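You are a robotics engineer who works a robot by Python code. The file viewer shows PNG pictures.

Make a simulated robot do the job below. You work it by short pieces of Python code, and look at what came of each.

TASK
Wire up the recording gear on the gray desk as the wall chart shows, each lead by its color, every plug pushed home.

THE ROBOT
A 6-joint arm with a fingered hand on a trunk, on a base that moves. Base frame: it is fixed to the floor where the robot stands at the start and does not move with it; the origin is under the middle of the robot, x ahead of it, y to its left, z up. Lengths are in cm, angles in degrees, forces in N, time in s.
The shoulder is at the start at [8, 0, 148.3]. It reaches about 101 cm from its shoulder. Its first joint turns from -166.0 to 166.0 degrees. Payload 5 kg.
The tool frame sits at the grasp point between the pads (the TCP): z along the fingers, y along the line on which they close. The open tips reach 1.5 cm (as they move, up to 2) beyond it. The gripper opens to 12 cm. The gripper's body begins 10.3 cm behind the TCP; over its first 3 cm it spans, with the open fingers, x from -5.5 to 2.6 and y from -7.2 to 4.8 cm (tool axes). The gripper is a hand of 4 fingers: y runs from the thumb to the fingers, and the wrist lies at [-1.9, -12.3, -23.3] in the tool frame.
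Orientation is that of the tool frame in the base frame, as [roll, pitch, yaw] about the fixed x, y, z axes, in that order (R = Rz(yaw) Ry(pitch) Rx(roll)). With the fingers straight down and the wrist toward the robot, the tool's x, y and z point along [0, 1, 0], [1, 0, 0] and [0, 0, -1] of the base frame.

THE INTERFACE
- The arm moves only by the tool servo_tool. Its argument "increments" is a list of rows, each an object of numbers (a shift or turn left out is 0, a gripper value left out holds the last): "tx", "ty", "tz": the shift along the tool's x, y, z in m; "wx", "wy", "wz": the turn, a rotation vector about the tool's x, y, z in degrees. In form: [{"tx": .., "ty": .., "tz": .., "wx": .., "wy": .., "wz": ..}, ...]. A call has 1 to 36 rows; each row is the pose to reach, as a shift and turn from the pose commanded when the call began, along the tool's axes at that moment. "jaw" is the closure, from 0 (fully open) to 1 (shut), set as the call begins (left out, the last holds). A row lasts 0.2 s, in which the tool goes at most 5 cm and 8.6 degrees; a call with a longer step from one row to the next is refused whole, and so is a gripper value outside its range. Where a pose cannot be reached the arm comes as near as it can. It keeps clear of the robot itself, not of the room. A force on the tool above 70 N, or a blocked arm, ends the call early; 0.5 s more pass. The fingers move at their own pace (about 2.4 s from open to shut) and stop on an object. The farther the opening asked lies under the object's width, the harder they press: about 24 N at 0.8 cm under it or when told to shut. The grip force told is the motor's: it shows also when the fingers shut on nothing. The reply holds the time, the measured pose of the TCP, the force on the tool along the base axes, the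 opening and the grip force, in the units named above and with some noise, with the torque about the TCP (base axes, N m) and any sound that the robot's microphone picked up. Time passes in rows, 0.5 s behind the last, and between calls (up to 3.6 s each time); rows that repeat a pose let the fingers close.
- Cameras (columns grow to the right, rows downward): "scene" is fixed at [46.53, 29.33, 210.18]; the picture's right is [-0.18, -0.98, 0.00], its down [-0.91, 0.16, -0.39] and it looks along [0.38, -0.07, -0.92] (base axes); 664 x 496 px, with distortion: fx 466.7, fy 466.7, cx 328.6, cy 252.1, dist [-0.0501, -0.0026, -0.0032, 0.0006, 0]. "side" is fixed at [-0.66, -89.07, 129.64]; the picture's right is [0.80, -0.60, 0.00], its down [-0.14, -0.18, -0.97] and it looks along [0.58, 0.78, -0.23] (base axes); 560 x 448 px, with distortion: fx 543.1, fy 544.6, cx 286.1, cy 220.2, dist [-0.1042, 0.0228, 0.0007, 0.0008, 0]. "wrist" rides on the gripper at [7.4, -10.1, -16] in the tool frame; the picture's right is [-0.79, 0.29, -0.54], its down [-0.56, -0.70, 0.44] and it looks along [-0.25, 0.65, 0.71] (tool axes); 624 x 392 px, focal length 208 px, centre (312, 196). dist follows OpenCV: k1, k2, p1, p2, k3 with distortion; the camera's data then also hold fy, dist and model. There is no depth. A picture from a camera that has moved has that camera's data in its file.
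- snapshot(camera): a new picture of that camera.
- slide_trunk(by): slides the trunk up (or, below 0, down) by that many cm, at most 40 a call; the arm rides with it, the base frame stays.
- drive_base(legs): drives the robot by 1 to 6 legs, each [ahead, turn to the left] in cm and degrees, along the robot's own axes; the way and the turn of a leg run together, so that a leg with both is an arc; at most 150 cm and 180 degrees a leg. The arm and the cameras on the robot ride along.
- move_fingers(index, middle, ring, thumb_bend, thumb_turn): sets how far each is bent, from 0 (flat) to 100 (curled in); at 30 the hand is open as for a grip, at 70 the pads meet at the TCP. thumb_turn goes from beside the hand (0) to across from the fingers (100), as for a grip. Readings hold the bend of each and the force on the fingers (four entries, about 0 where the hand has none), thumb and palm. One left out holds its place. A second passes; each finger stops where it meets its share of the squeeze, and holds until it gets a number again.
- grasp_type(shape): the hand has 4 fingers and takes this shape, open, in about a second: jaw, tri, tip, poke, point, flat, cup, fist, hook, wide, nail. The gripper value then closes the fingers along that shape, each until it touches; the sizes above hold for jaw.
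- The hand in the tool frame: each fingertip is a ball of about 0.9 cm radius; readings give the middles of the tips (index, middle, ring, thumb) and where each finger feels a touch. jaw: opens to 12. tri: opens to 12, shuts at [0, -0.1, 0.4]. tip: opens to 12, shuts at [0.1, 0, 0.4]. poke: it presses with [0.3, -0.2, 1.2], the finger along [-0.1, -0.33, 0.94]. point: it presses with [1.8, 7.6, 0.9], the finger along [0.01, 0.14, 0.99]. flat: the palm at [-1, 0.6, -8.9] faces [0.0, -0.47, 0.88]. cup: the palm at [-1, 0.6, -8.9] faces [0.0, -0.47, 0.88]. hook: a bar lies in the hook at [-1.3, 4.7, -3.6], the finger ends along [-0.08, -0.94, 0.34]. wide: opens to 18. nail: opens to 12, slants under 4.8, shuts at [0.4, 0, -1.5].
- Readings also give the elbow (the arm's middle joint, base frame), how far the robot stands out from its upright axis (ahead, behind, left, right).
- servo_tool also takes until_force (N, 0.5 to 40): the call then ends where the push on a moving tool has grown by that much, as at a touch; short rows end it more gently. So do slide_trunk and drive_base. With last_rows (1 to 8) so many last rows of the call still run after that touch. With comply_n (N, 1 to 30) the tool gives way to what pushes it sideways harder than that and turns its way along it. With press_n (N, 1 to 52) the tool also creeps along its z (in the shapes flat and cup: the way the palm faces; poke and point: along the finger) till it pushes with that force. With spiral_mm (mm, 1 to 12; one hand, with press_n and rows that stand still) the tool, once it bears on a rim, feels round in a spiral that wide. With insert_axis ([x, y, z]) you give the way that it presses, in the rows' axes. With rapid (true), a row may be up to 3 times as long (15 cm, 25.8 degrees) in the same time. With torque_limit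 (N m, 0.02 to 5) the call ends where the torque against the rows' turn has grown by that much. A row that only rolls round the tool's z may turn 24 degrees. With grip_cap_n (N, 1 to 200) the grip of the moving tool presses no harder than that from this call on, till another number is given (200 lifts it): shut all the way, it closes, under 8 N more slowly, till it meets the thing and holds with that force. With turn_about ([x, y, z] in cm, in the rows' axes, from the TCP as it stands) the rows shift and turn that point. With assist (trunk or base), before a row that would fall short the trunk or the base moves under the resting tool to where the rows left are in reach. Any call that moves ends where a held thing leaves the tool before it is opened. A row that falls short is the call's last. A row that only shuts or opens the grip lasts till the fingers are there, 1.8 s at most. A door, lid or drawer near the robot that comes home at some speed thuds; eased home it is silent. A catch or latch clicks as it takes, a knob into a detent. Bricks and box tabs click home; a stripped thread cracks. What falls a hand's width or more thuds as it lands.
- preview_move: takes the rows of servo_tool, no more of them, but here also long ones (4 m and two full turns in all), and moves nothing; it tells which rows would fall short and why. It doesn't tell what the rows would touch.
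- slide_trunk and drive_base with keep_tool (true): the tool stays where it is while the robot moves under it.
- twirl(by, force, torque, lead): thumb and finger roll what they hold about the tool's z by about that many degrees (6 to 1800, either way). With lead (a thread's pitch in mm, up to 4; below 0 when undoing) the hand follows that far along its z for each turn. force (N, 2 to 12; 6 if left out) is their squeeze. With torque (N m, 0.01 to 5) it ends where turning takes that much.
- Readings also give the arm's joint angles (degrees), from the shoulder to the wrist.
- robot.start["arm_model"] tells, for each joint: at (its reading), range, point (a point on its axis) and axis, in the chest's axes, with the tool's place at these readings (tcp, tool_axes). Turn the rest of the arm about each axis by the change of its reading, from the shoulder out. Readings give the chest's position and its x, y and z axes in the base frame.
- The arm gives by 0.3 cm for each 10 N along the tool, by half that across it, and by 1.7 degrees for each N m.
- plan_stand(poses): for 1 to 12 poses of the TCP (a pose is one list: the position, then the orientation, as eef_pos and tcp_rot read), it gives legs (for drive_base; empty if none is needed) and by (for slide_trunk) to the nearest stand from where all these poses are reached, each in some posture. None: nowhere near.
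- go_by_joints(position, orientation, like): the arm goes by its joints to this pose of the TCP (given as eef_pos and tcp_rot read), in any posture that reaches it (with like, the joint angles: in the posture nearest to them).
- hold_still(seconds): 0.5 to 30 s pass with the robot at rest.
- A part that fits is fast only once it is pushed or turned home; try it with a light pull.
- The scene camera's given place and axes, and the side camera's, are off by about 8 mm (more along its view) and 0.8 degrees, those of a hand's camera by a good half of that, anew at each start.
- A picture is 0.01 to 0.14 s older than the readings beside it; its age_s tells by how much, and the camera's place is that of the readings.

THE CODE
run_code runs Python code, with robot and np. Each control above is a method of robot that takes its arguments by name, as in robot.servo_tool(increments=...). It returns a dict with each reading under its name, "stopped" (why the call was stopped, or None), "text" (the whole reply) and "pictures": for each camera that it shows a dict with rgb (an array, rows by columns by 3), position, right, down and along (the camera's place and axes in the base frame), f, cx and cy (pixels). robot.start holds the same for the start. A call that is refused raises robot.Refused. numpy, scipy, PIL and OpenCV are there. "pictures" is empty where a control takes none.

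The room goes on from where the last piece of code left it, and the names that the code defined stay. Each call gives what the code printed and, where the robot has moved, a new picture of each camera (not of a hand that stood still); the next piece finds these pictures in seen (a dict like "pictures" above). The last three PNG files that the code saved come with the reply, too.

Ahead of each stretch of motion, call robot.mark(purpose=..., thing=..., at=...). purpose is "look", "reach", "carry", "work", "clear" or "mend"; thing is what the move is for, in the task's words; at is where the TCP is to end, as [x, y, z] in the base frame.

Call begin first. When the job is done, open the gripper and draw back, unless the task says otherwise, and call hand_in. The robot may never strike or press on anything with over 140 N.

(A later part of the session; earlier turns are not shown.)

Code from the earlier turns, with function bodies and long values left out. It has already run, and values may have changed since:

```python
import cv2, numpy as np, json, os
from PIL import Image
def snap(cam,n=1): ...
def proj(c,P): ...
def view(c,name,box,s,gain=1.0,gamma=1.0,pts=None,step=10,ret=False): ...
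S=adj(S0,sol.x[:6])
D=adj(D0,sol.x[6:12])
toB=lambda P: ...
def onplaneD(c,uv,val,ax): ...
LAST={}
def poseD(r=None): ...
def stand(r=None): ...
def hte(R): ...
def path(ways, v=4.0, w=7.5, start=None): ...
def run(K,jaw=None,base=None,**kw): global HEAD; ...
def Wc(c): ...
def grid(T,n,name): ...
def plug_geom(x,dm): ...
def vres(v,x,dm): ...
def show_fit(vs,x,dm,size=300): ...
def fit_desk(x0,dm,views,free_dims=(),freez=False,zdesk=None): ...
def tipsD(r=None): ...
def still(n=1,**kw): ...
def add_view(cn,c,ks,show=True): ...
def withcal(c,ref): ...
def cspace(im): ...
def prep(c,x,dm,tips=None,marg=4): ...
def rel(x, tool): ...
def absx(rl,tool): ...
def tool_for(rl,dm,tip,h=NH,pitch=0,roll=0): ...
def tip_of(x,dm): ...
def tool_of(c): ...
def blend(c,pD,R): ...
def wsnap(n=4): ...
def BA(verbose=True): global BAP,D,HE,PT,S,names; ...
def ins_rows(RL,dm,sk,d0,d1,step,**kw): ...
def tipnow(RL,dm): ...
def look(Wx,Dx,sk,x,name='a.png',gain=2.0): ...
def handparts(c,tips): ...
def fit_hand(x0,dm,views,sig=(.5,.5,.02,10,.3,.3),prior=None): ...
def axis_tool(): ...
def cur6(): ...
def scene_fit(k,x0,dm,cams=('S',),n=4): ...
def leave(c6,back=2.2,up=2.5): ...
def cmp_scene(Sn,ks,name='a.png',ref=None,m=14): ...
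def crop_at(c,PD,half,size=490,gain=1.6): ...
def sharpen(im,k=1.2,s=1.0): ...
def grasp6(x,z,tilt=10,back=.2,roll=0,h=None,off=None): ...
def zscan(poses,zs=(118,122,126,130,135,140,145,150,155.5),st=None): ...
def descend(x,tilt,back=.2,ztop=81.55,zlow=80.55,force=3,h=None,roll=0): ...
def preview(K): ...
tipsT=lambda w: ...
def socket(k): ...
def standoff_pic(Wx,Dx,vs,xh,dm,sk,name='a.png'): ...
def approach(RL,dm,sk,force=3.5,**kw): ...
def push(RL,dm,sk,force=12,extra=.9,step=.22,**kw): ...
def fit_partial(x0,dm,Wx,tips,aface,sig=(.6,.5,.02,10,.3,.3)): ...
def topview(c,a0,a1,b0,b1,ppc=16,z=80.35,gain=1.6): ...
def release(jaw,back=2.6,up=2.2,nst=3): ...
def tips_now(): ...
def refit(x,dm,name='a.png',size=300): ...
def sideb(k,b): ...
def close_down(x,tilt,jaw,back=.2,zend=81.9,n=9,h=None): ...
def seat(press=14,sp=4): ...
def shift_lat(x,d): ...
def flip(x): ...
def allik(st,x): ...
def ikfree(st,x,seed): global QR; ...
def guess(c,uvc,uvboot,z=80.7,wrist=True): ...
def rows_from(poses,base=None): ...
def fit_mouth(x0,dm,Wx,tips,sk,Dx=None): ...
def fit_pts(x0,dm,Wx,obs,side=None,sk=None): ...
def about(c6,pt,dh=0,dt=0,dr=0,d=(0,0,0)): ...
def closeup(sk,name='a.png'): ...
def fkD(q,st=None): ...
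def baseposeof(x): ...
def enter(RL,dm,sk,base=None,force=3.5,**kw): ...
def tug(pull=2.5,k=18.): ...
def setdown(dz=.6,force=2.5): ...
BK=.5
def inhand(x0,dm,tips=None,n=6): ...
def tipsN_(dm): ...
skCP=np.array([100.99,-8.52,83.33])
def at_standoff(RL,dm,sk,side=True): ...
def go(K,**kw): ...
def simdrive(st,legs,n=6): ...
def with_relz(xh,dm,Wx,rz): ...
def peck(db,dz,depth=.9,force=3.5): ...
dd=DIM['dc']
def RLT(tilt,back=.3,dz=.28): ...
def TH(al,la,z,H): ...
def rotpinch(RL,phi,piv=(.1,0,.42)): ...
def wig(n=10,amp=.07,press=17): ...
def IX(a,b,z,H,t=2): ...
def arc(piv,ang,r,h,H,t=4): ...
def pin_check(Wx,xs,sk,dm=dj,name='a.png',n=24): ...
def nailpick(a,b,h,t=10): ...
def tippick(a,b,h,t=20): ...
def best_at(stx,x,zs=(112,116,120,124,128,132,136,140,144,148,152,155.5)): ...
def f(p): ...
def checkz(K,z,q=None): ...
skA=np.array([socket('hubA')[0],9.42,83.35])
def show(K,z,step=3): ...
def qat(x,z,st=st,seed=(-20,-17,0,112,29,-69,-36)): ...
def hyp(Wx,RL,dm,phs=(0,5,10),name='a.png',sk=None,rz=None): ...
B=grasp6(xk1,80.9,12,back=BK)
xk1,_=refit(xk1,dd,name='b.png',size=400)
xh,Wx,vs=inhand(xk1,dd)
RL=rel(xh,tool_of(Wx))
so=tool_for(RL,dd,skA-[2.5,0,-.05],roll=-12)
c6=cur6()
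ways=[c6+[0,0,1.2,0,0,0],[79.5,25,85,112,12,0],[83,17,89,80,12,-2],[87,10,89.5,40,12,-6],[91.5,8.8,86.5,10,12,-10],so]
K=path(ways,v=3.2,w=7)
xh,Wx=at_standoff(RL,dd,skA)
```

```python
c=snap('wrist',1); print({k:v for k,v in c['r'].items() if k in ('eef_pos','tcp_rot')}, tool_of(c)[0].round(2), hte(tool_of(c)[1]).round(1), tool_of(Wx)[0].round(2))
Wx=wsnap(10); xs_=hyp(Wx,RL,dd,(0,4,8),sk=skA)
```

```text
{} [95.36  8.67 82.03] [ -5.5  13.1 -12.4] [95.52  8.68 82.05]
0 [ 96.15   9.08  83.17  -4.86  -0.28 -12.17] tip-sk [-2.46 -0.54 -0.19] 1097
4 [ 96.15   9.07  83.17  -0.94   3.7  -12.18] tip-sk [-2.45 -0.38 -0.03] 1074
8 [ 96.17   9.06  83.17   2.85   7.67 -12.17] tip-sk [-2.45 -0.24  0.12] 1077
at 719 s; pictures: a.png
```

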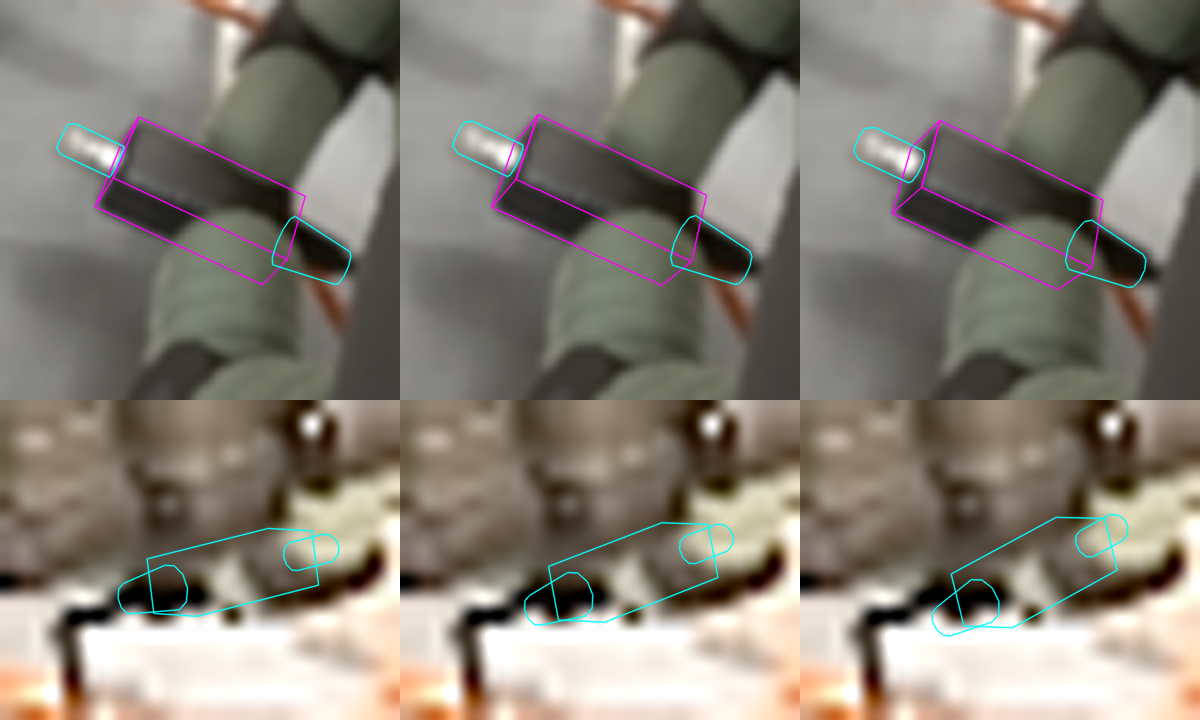

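```python
T_=[tool_of(snap('wrist',1)) for i in range(6)]; print(np.array([t[0] for t in T_]).round(2))
xh=(xs_[0]+xs_[1])/2; RL=rel(xh,tool_of(Wx)); print(xh.round(2),RL[0].round(2))
sk=skA.copy(); sk[2]=83.40
print(tool_for(RL,dd,sk,roll=-12).round(2))
```

```text
[[95.36  8.67 82.03]
 [95.36  8.67 82.03]
 [95.36  8.67 82.03]
 [95.36  8.67 82.03]
 [95.36  8.67 82.03]
 [95.36  8.67 82.03]]
[ 96.15   9.08  83.17  -2.9    1.71 -12.17] [ 0.84 -0.21 -1.03]
[ 97.96   8.98  82.3   -1.97  11.31 -12.25]
at 719 s; pictures: none, as the robot has not moved
```

```python
robot.mark(purpose='work',thing='black plug into power hub A',at=toB(tool_for(RL,dd,sk+[.9,0,0],roll=-12)[:3]).round(1).tolist())
enter(RL,dd,sk,base=tool_of(Wx),roll=-12)
```

```text
rows 15 maxerr 0.0 margins [142.  84.  37. 113.  27.  58.] clear 6.6 qend [-21.  40.  39. -51. -84. 114.]
t=721.9 p=[97.99  9.14 82.22] htr=[ -2.4  11.3 -12.2] F=[-1.1 -0.3  0.6] T=[-0.01  0.04  0.01] w=0.59 g=24.2 ff=[24.6, 0.0, 0.0, 0.1, 21.3, 0.1] tips=[0.53, 0.87, -1.48],[0.32, -1.51, -1.8] q=[-22.  37.  44. -50. -86. 113.] stop=stopped in row 11: the force on the tool changed by as much as was asked; the commanded pose now lies on the row's line, as far along as the tool got
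   > touch: [[0.63, 0.41, -1.42], -, -, [0.29, -0.76, -1.64]]
   > joints allow a turn about the tool's z of: [10.0, -200.0]
   > stops so far: 1
   > stopped in row 11: the force on the tool changed by as much as was asked; the commanded pose now lies on the row's line, as far along as the tool got
tip-sk [ 0.04  0.14 -0.08]
at 722 s; pictures: scene, wrist, side
```

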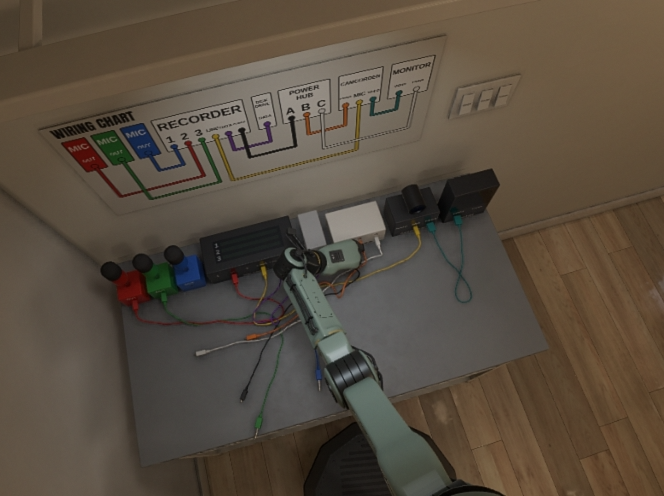

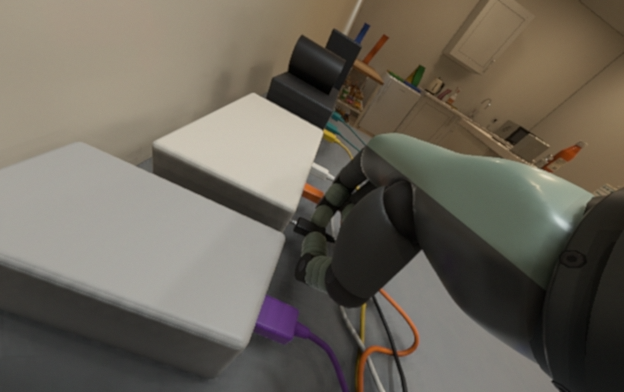

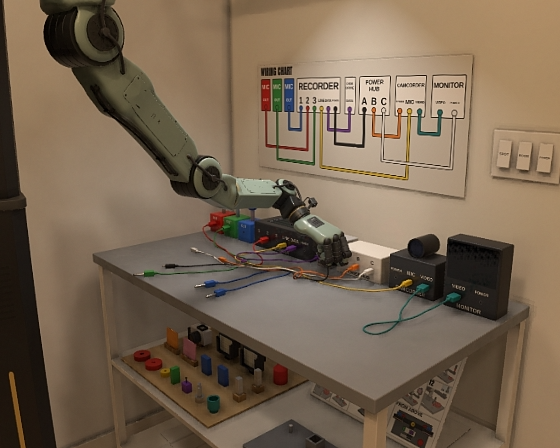

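```python
Wx=wsnap(10); x1=absx(RL,tool_of(Wx)); print(tool_of(Wx)[0].round(2),(tip_of(x1,dd)-sk).round(2))
Ws=dict(Wx); Ws['rgb']=sharpen(Wx['rgb'].astype(np.float32),.7)
B_,pin,boot,R_=plug_geom(x1,dd)
view(Ws,'a.png',(270,195,340,255),14,1.6,.8,step=10,pts=[proj(Wc(Wx),toB(sk))[0],proj(Wc(Wx),toB(tip_of(x1,dd)))[0]])
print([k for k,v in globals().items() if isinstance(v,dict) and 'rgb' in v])
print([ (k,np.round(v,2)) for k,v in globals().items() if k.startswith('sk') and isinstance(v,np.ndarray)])
```

```text
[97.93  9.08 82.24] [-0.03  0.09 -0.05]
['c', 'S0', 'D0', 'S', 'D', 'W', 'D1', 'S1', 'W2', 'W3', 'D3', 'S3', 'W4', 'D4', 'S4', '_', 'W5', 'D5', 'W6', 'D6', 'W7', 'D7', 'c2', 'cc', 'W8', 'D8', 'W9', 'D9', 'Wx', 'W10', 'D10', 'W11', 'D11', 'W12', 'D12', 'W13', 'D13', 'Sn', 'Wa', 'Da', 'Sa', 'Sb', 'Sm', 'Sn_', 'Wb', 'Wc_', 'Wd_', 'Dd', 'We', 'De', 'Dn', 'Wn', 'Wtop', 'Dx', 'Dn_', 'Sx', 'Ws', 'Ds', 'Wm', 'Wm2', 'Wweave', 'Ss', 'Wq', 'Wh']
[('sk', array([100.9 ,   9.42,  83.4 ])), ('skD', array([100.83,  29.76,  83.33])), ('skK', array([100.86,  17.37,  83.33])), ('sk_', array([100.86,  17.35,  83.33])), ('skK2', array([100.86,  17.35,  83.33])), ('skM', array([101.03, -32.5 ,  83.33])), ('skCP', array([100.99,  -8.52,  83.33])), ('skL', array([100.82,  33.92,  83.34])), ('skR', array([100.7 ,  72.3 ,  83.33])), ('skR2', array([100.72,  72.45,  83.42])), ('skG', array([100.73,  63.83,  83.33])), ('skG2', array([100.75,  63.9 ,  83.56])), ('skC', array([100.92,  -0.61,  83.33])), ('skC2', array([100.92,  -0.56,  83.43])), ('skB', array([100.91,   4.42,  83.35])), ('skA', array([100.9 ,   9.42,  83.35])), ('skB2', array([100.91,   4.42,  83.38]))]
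at 722 s; pictures: a.png
```

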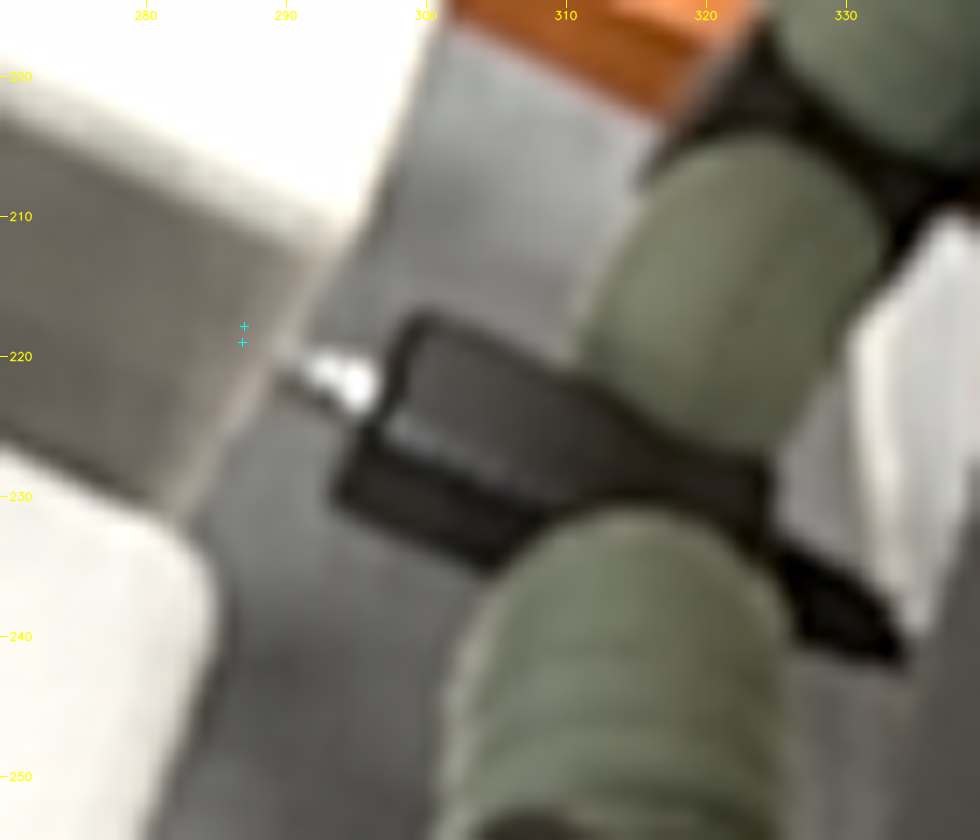

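```python
peck(-.2,-.1); print((tipnow(RL,dd)-sk).round(2))
```

```text
t=724.0 p=[98.26  8.96 82.19] htr=[ -2.1  11.3 -12.1] F=[-0.5  0.1 -0.7] T=[ 0.03 -0.04 -0.01] w=0.6 g=24.2 ff=[25.7, 0.0, 0.0, 0.0, 21.4, 0.0] tips=[0.53, 0.87, -1.48],[0.32, -1.51, -1.8] q=[-21.  38.  42. -50. -85. 113.] stop=stopped in row 8: the force on the tool changed by as much as was asked; the commanded pose now lies on the row's line, as far along as the tool got
   > touch: [[0.53, 0.38, -1.43], -, -, [0.24, -0.81, -1.64]]
   > joints allow a turn about the tool's z of: [10.0, -200.0]
   > stops so far: 1
   > stopped in row 8: the force on the tool changed by as much as was asked; the commanded pose now lies on the row's line, as far along as the tool got
[ 0.31 -0.03 -0.11]
at 724 s; pictures: scene, wrist, side
```

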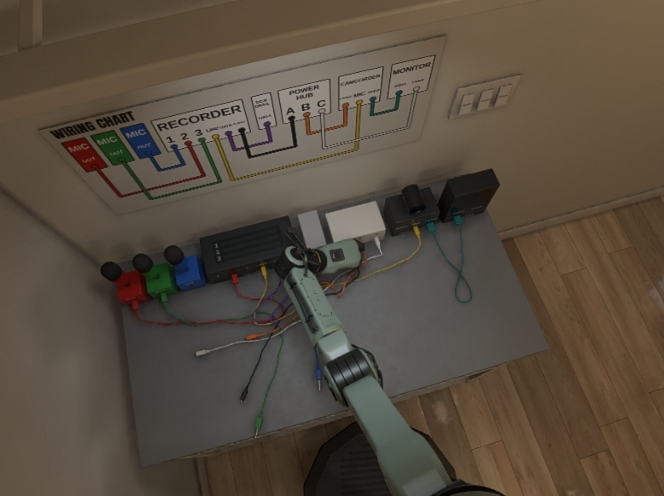

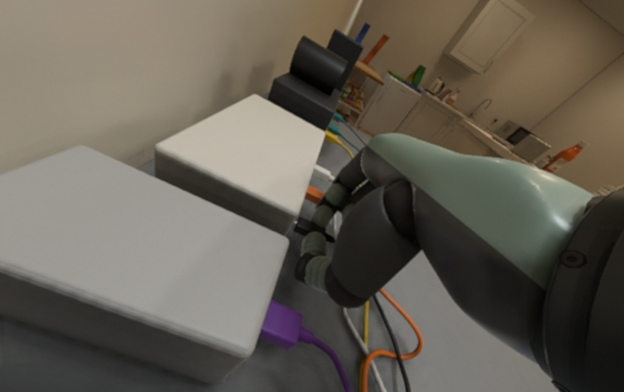

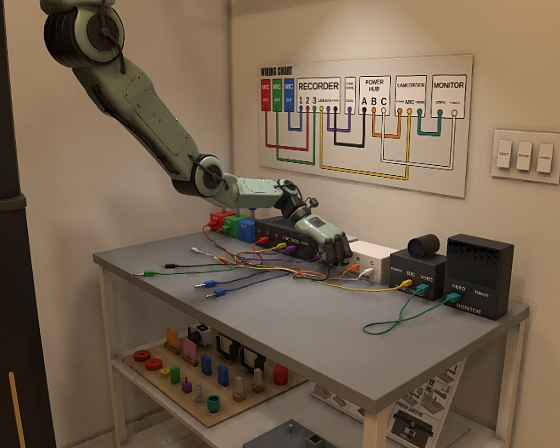

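```python
Wx=wsnap(10); x1=absx(RL,tool_of(Wx)); print(tool_of(Wx)[0].round(2),(tip_of(x1,dd)-sk).round(2))
Ws=dict(Wx); Ws['rgb']=sharpen(Wx['rgb'].astype(np.float32),.7)
view(Ws,'a.png',(270,195,340,255),14,1.6,.8,step=10,pts=[proj(Wc(Wx),toB(sk))[0],proj(Wc(Wx),toB(tip_of(x1,dd)))[0]])
```

```text
[98.23  8.84 82.21] [ 0.27 -0.15 -0.08]
at 724 s; pictures: a.png
```

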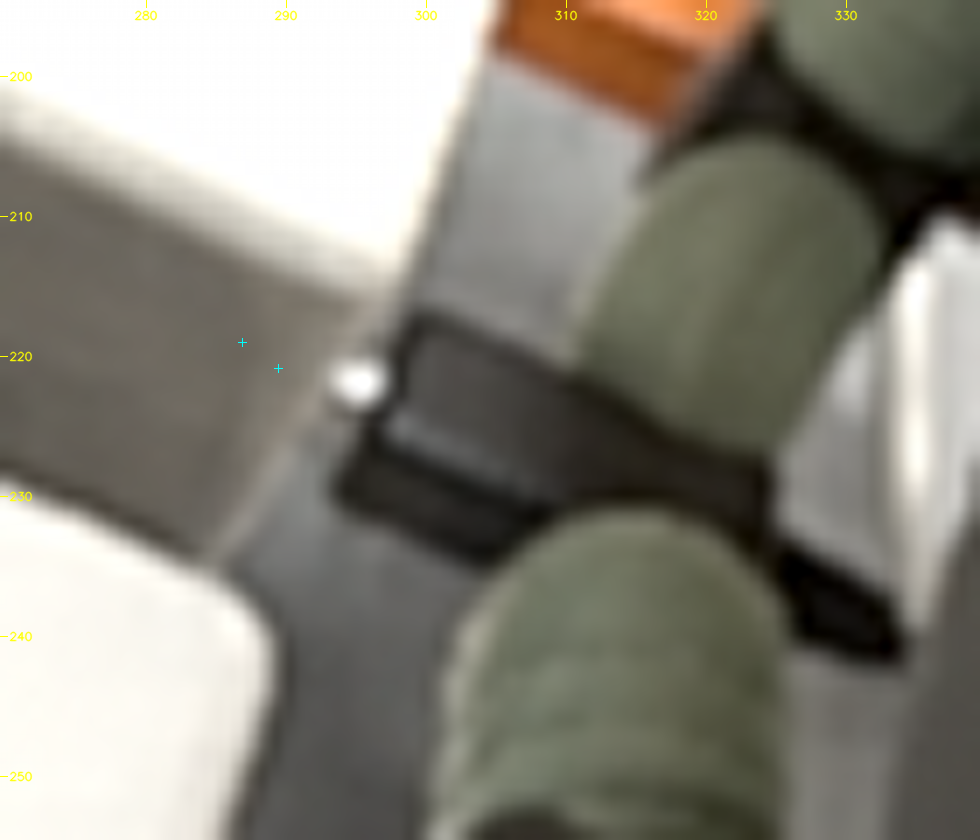

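```python
r=wig(10,.07,17); print((tipnow(RL,dd)-sk).round(2))
```

```text
t=726.2 p=[99.01  8.89 82.08] htr=[ -2.6  11.4 -12.2] F=[-15.1  -1.8   2.2] T=[ 0.   -0.27  0.03] w=0.64 g=23.9 ff=[24.2, 0.0, 0.0, 0.0, 20.5, 0.1] tips=[0.51, 0.99, -1.51],[0.18, -1.56, -1.85] q=[-21.  41.  36. -51. -83. 116.] stop=None
   > touch: [[0.48, 0.41, -1.6], -, -, [0.2, -0.81, -1.6]]
   > joints allow a turn about the tool's z of: [0.0, -190.0]
   > heard: snap
   > stops so far: 1
[ 1.06 -0.12 -0.22]
at 726 s; pictures: scene, wrist, side
```

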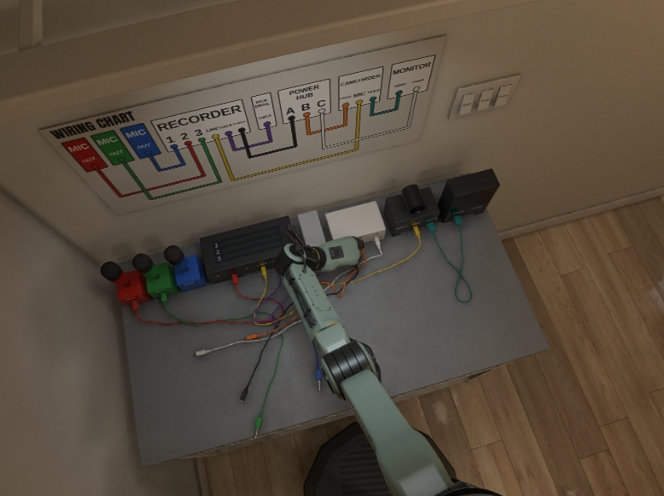

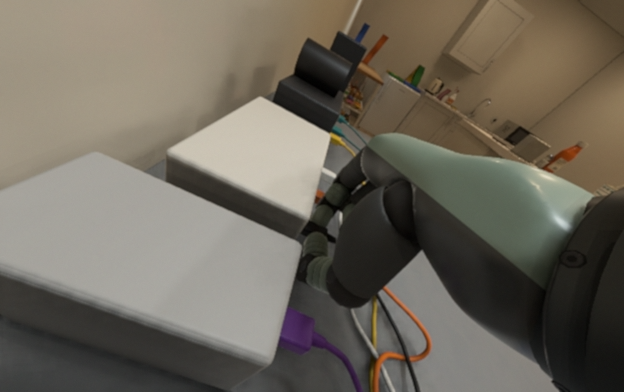

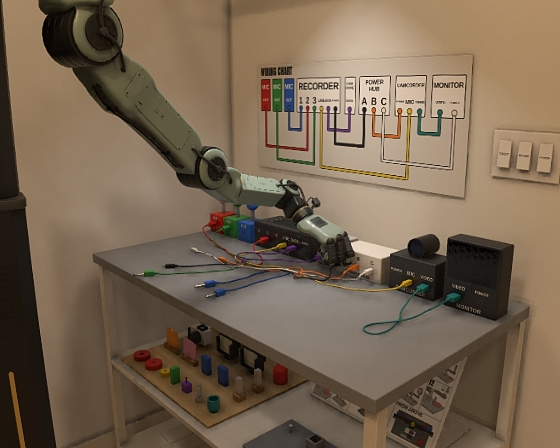

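```python
robot.mark(purpose='work',thing='black plug in hub A: light pull',at=toB(cur6()[:3]-[.9,0,0]).round(1).tolist())
tug(3.0,17.); print((tipnow(RL,dd)-sk).round(2))
Sx=withcal(snap('scene',24),S)
Image.fromarray(topview(Sx,54,104,-2,66,ppc=16)).save('a.png')
Image.fromarray(topview(Sx,74,92,28,52,ppc=40,gain=1.8)).save('b.png')
```

```text
t=727.1 p=[98.84  8.96 82.16] htr=[ -2.2  11.3 -12. ] F=[ 2.  -0.9 -1.7] T=[-0.    0.1  -0.03] w=0.61 g=23.6 ff=[27.9, 0.0, 0.1, 0.0, 20.7, 0.0] tips=[0.51, 0.99, -1.51],[0.47, -1.49, -1.75] q=[-21.  39.  40. -51. -84. 114.] stop=None
   > touch: [[0.54, 0.39, -1.25], -, -, [0.42, -0.72, -1.58]]
   > joints allow a turn about the tool's z of: [10.0, -190.0]
   > stops so far: 1
[ 0.88 -0.03 -0.13]
at 727 s; pictures: scene, wrist, side, a.png, b.png
```

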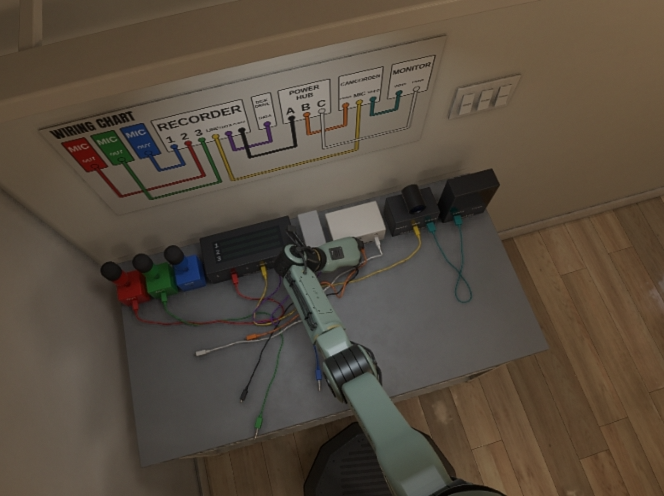

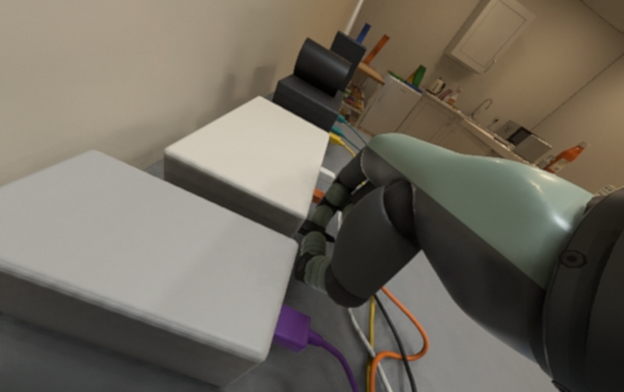

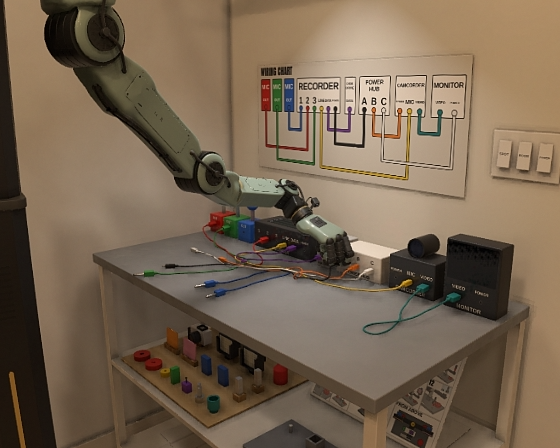

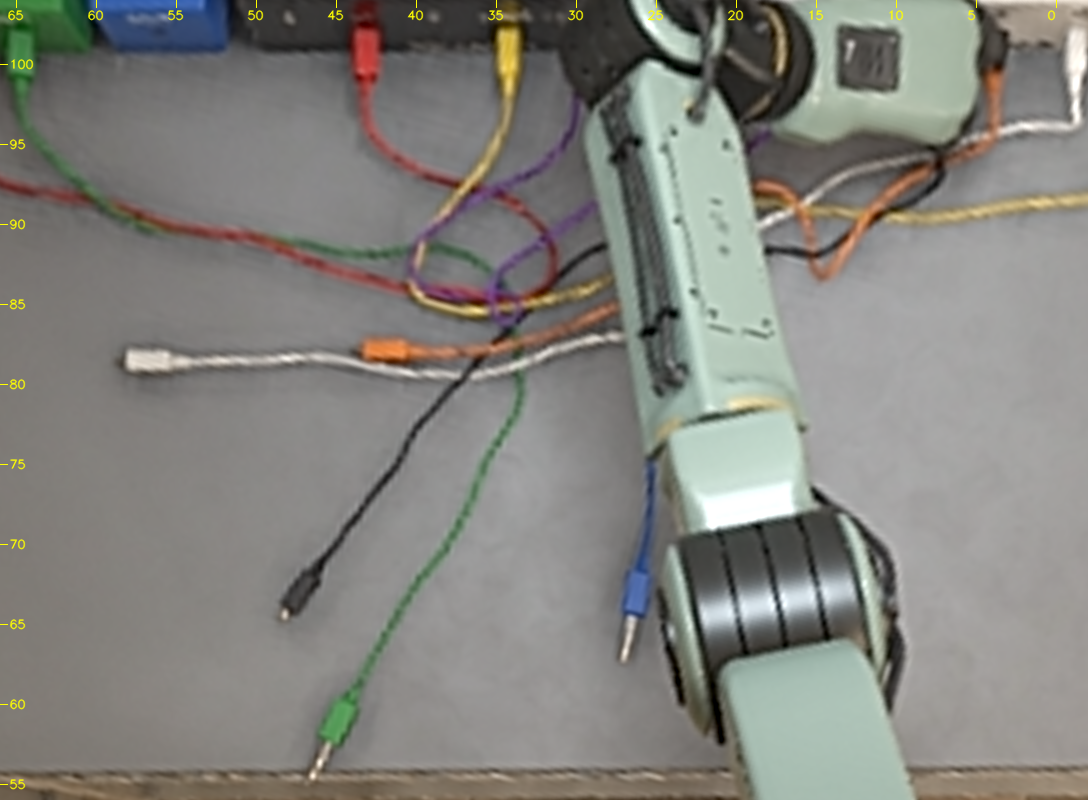

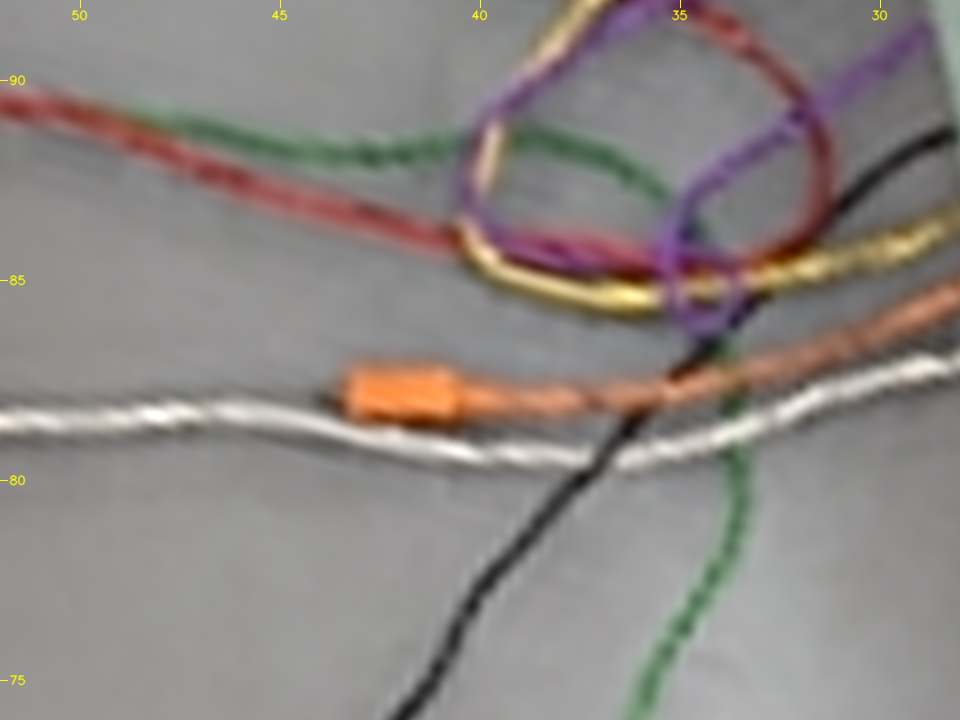

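```python
print(LAST['fingertips'])
xo=np.array([82.0,41.9,80.52,89,0,0.])
c6=cur6()
robot.mark(purpose='clear',thing='black plug in hub A',at=toB(c6[:3]+[-2,0,2]).round(1).tolist())
hov=grasp6(xo,83.6,8,back=1.6)
ways=[c6+[-1.5,0,1.3,0,0,0],[94.5,11,87.5,8,11,-9],[88,25,89,48,9,-3],[83,37.5,85.5,82,8,0],hov]
K=path(ways,v=3.8,w=7.5); show(K,141)
K0=np.array([c6+[.1,0,0,0,0,0]]*3)
run(K0,jaw=.82)
robot.mark(purpose='reach',thing='orange plug',at=toB(hov[:3]).round(1).tolist())
K=path(ways,v=3.8,w=7.5); go(K)
xo,Wx=refit(xo,dd,name='b.png',size=400)
Ws=dict(Wx); Ws['rgb']=sharpen(Wx['rgb'].astype(np.float32),.7)
view(Ws,'a.png',(220,150,420,330),5,1.6,.8,step=10)
```

```text
[[0.51, 0.99, -1.51], [-1.07, -0.32, -6.85], [-3.27, -0.52, -7.8], [0.47, -1.49, -1.75]]
rows 15 maxerr 0.0 margins [124.  72.  43. 114.  24.  62.] clear 7.8 qend [-40.   6.  97. -13. -68.  34.]
   J2min 6.0 J4 50.0 104.0 J6 -91.0
t=728.2 p=[98.67  9.01 82.19] htr=[ -2.3  11.4 -12.1] F=[ 0.5 -0.4 -0.7] T=[-0.   -0.05  0.01] w=2.36 g=0.1 ff=[0.1, 0.1, 0.0, 0.2, 0.0, 0.0] tips=[0.37, 2.0, -1.5],[0.27, -2.38, -1.52] q=[-21.  39.  40. -51. -84. 114.] stop=None
   > mean force: [0.82, -0.46, -0.27]
   > joints allow a turn about the tool's z of: [10.0, -190.0]
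   > stops so far: 1
rows 15 maxerr 0.0 margins [124.  72.  43. 114.  24.  62.] clear 7.9 qend [-40.   6.  96. -13. -67.  34.]
t=731.9 p=[82.38 40.33 82.  ] htr=[89.   7.7  0.1] F=[-0.2  0.2  0.2] T=[-0.01 -0.01  0.01] w=2.26 g=0.0 ff=[0.0, 0.0, 0.0, 0.0, 0.0, 0.1] tips=[0.37, 2.0, -1.5],[0.34, -2.17, -1.71] q=[-40.   7.  96. -13. -68.  34.] stop=None
   > joints allow a turn about the tool's z of: [140.0, -170.0]
   > stops so far: 1
refit [82.06 41.86 80.52 89.03  0.    0.  ] moved [ 0.06 -0.04  0.03]
at 732 s; pictures: scene, wrist, side, b.png, a.png
```

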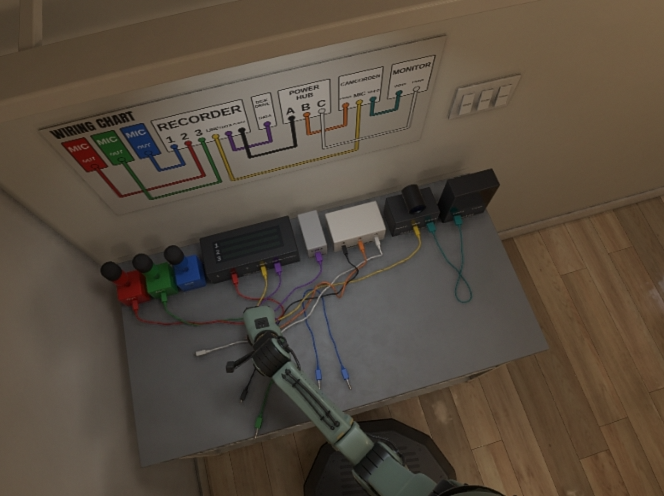

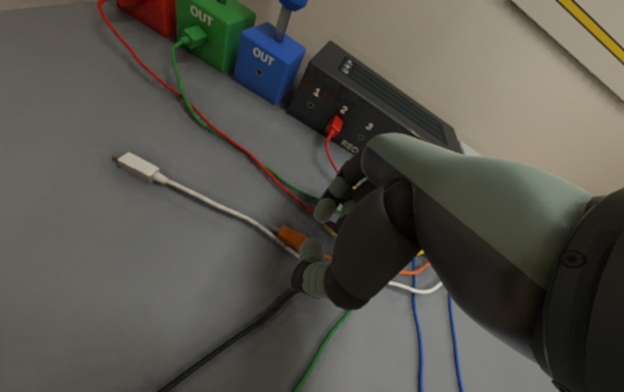

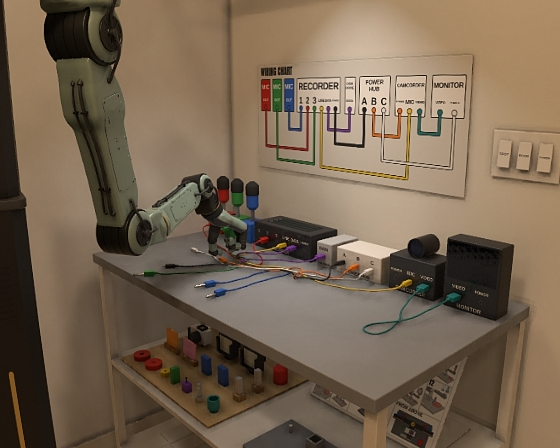

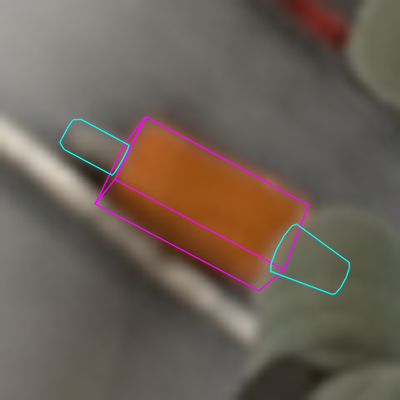

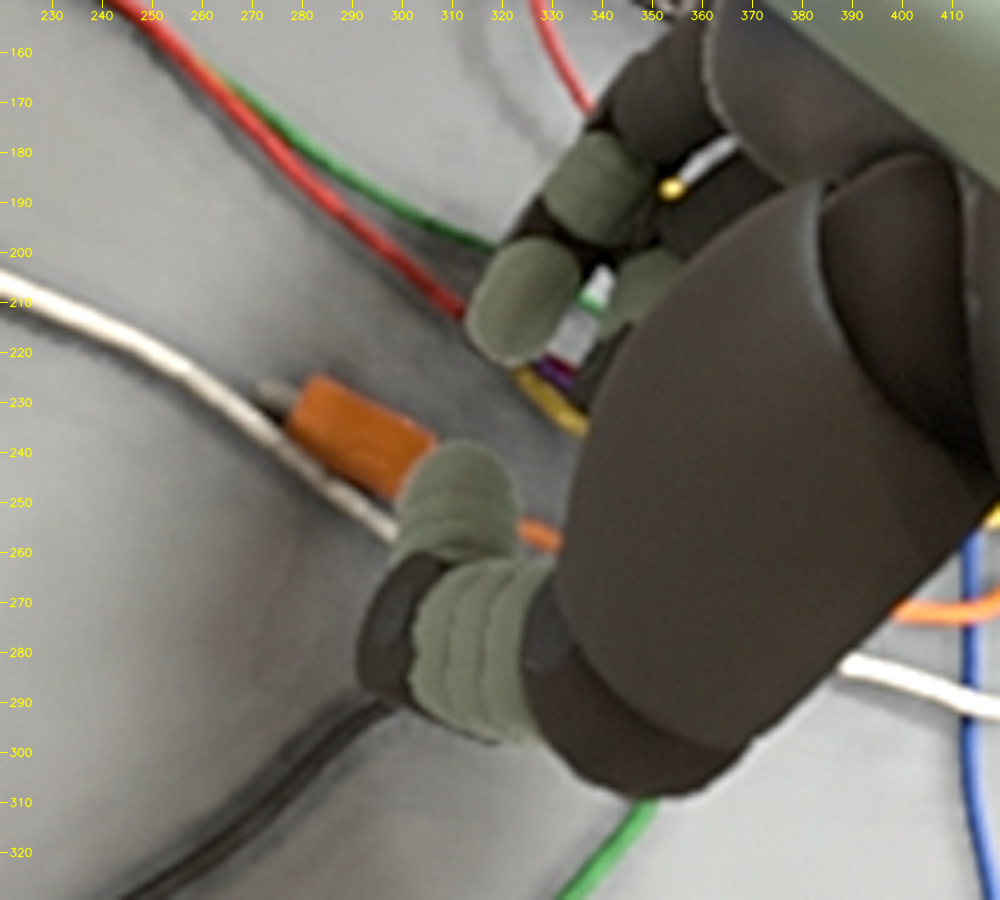

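```python
print(onplaneD(Wc(Wx),np.array([[250,220.5],[270,233.5],[285,245.5],[298,256.]]),80.27,2).round(2))
print('red',onplaneD(Wc(Wx),np.array([[290,192],[311,211.],[332,219]]),80.3,2).round(2))
print('yellow',onplaneD(Wc(Wx),np.array([[324,225],[336,234.]]),80.3,2).round(2),onplaneD(Wc(Wx),np.array([[324,225],[336,234.]]),81,2).round(2))
Sx=withcal(snap('scene',16),S); Image.fromarray(topview(Sx,76,104,-14,36,ppc=22)).save('a.png')
```

```text
[[81.77 46.14 80.27]
 [81.52 43.86 80.27]
 [81.11 42.04 80.27]
 [80.74 40.45 80.27]]
red [[87.25 43.93 80.3 ]
 [86.31 40.82 80.3 ]
 [86.77 38.09 80.3 ]]
yellow [[85.45 38.83 80.3 ]
 [85.15 37.14 80.3 ]] [[84.95 39.07 81.  ]
 [84.66 37.45 81.  ]]
at 732 s; pictures: a.png
```

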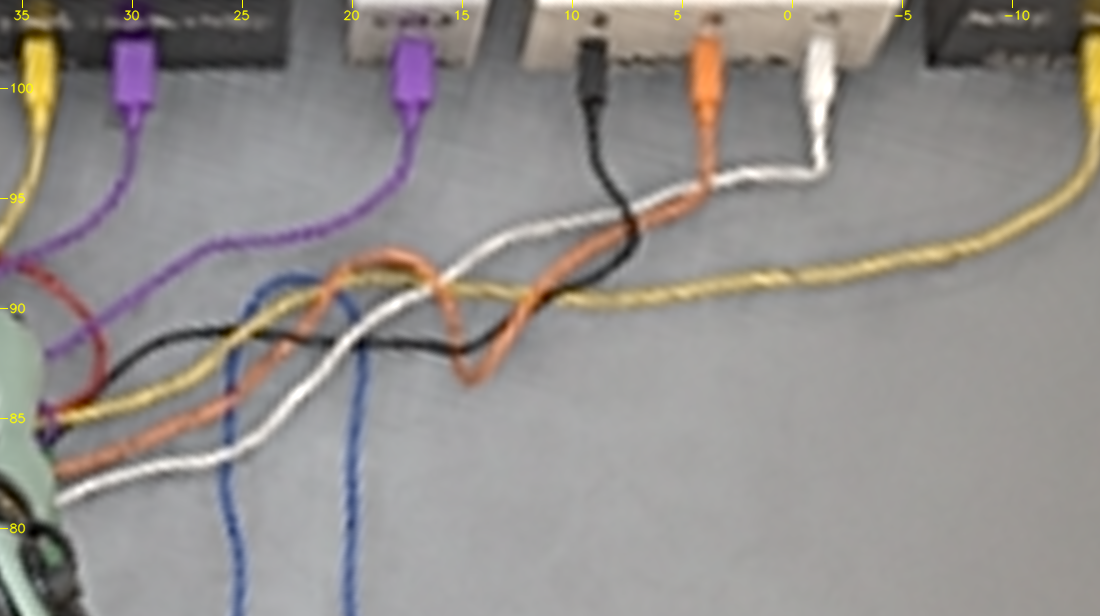

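```python
def gx(da,z): 
    x=xo.copy(); x[0]+=da; return grasp6(x,z,9,back=.55)
robot.mark(purpose='reach',thing='orange plug',at=toB(gx(1.4,80.9)[:3]).round(1).tolist())
K1=path([gx(0,82.3),gx(.05,81.55)],v=.7,w=3)
run(K1,jaw=.875)
K2=np.array([gx(.35,81.47),gx(.7,81.45),gx(1.05,81.45),gx(1.35,81.42),gx(1.42,81.25),gx(1.42,81.05),gx(1.42,80.88),gx(1.42,80.72),gx(1.42,80.56)])
run(K2,until_force=3)
x0=xo.copy(); x0[0]+=1.2
xo2,Wx=refit(x0,dd,name='b.png',size=400)
Ws=dict(Wx); Ws['rgb']=sharpen(Wx['rgb'].astype(np.float32),.7)
view(Ws,'a.png',(260,180,380,300),8,2.0,.7,step=10)
```

```text
t=733.4 p=[82.   40.97 79.92] htr=[89.1  9.1  0.2] F=[ 0.3 -0.5 -0.1] T=[ 0.01 -0.01  0.03] w=1.35 g=0.1 ff=[0.1, 0.1, 0.0, 0.1, 0.0, 0.1] tips=[0.49, 1.7, -1.53],[0.34, -1.74, -1.59] q=[-40.   6.  93. -13. -63.  36.] stop=None
   > joints allow a turn about the tool's z of: [130.0, -150.0]
   > stops so far: 1
t=735.7 p=[83.59 41.27 79.45] htr=[89.1  9.1  0.1] F=[0.2 1.1 1.2] T=[-0.03 -0.01  0.03] w=1.52 g=0.0 ff=[0.0, 0.0, 0.0, 0.0, 0.0, 0.0] tips=[0.44, 1.69, -1.56],[0.29, -1.82, -1.61] q=[-40.   8.  89. -13. -62.  36.] stop=stopped in row 9: the force on the tool changed by as much as was asked; the commanded pose now lies on the row's line, as far along as the tool got
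   > joints allow a turn about the tool's z of: [120.0, -140.0]
   > stops so far: 1
   > stopped in row 9: the force on the tool changed by as much as was asked; the commanded pose now lies on the row's line, as far along as the tool got
refit [83.55 42.05 80.52 85.9   0.    0.  ] moved [ 0.29  0.19 -3.12]
at 736 s; pictures: scene, wrist, side, b.png, a.png
```

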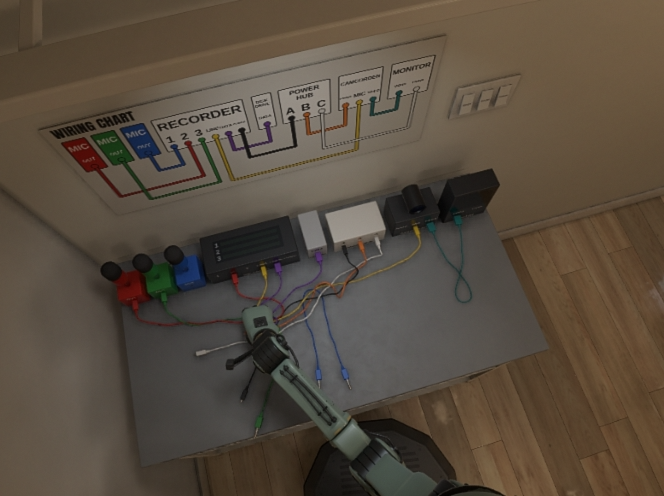

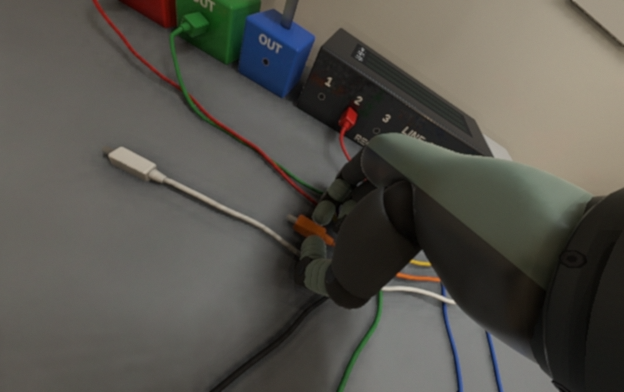

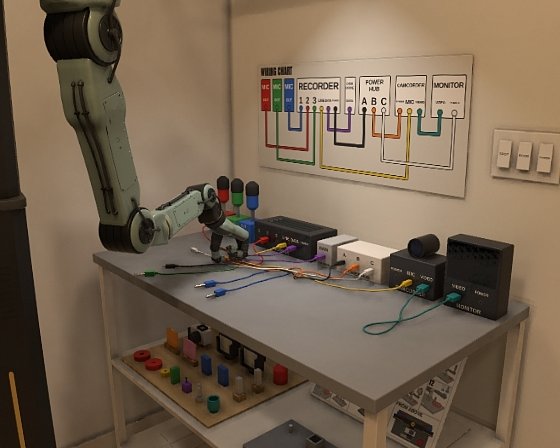

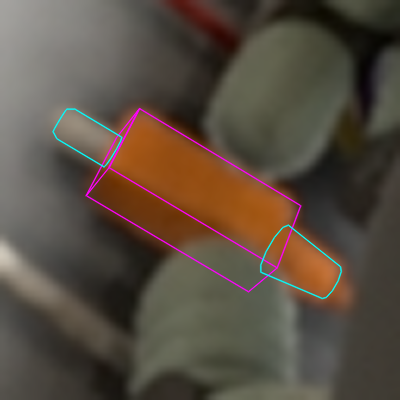

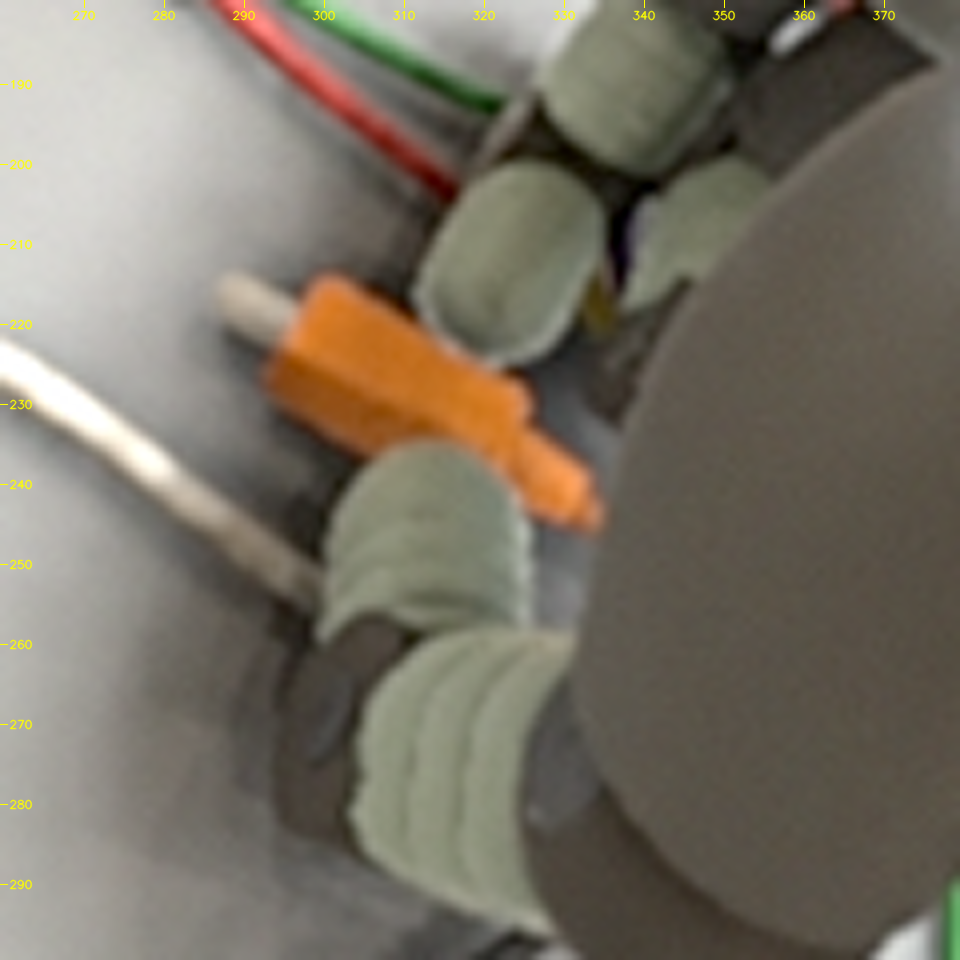

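```python
still(2,jaw=1.0,press_n=3)
xh,Wx,vs=inhand(xo2,dd); RL=rel(xh,tool_of(Wx)); print(xh.round(2),RL[0].round(2))
grid(show_fit(vs,xh,dd,500),1,'a.png')
```

```text
t=737.8 p=[83.57 41.33 79.39] htr=[89.1  9.3  0. ] F=[-0.3  1.5  3.1] T=[ 0.02  0.01 -0.01] w=0.53 g=24.8 ff=[23.2, 0.0, 0.1, 0.1, 23.6, 0.0] tips=[0.54, 1.2, -1.35],[0.04, -1.34, -1.73] q=[-40.   8.  89. -13. -62.  36.] stop=None
   > mean force: [-0.1, 1.13, 3.21]
   > touch: [[0.16, 0.55, -1.01], -, -, [-0.12, -0.54, -1.12]]
   > joints allow a turn about the tool's z of: [120.0, -140.0]
   > stops so far: 1
[83.48 42.07 80.55 95.08  0.    0.  ] [ 0.83 -0.14 -1.01]
at 738 s; pictures: scene, wrist, side, a.png
```

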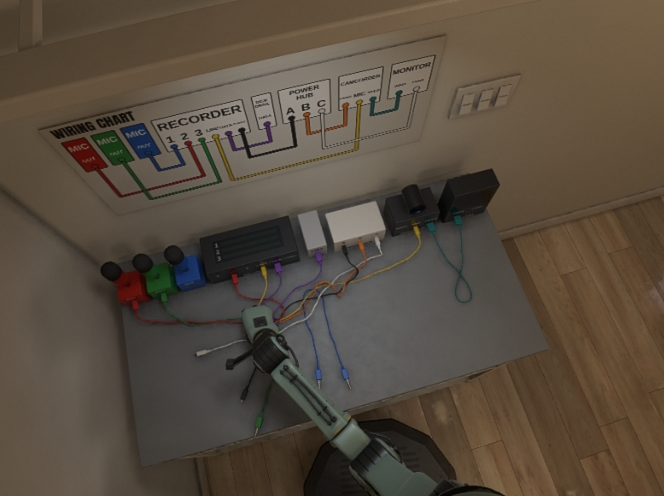

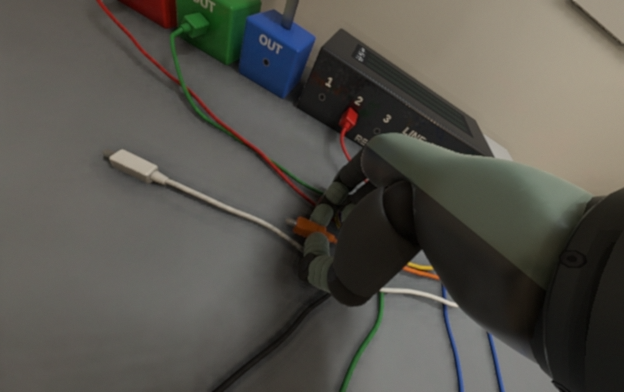

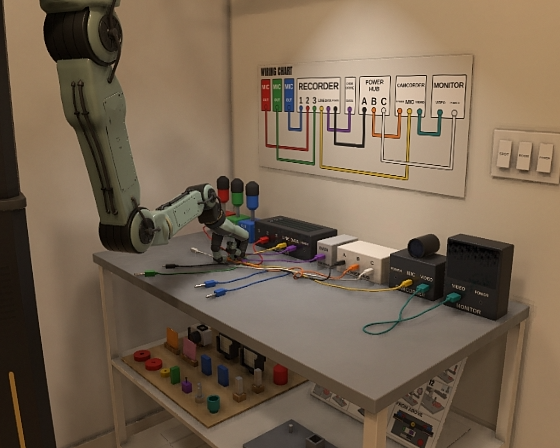

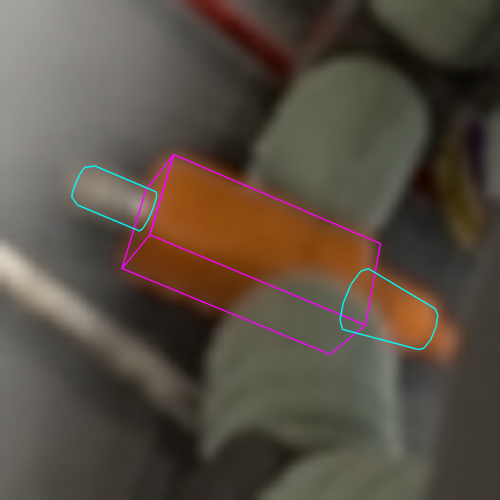

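```python
so=tool_for(RL,dd,skCP-[2.5,0,-.07],roll=-12); print(so.round(2))
c6=cur6()
waysA=[c6+[0,0,1.3,0,0,0],[84.5,37,85.5,78,9,0],[86.5,26,89.5,48,9,-3],[88,15,89.5,18,10,-7],[88.5,7,87.5,-2,10,-10]]
waysB=[[89.5,-2,85.5,-10,11,-12],[91,-11,85,-10,11,-12]]
K=path(waysA+waysB+[so],v=3.4,w=7); show(K,141); show(K,137)
robot.mark(purpose='carry',thing='orange plug to camcorder POWER',at=toB(so[:3]).round(1).tolist())
go(path(waysA,v=3.4,w=7))
xh,Wx,vs=inhand(absx(RL,poseD()),dd); print(rel(xh,tool_of(Wx))[0].round(2),xh.round(1))
grid(show_fit(vs,xh,dd,400),1,'b.png')
Dx=withcal(snap('side',8),D); view(Dx,'a.png',(200,200,440,330),5,1.8,.75,step=20)
```

```text
[ 95.53  -8.85  82.31  -5.68  10.6  -11.99]
rows 23 maxerr 0.0 margins [125.  74.  43. 114.  16.  72.] clear 6.7 qend [ -4.  32.  52. -50. -78. 100.]
   J2min 8.0 J4 52.0 104.0 J6 -99.0
rows 23 maxerr 0.0 margins [125.  75.  38. 113.  11.  78.] clear 6.7 qend [ -4.  31.  61. -49. -83.  94.]
   J2min 9.0 J4 61.0 109.0 J6 -104.0
rows 16 maxerr 0.0 margins [125.  74.  43. 115.  16.  77.] clear 13.6 qend [-20.  19.  83. -49. -99.  95.]
t=741.4 p=[88.34  6.83 87.48] htr=[ -2.   10.2 -10.2] F=[ 0.5  0.1 -0.4] T=[ 0.04 -0.   -0.01] w=0.49 g=23.4 ff=[21.5, 0.1, 0.0, 0.0, 22.0, 0.1] tips=[0.54, 1.2, -1.35],[0.04, -1.34, -1.73] q=[-20.  19.  84. -49. -99.  95.] stop=None
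   > touch: [[0.21, 0.55, -1.01], -, -, [-0.06, -0.56, -1.09]]
   > joints allow a turn about the tool's z of: [30.0, -210.0]
   > stops so far: 1
[ 0.97 -0.16 -0.95] [ 89.    7.1  88.6   3.6  -0.2 -10.2]
at 741 s; pictures: scene, wrist, side, b.png, a.png
```

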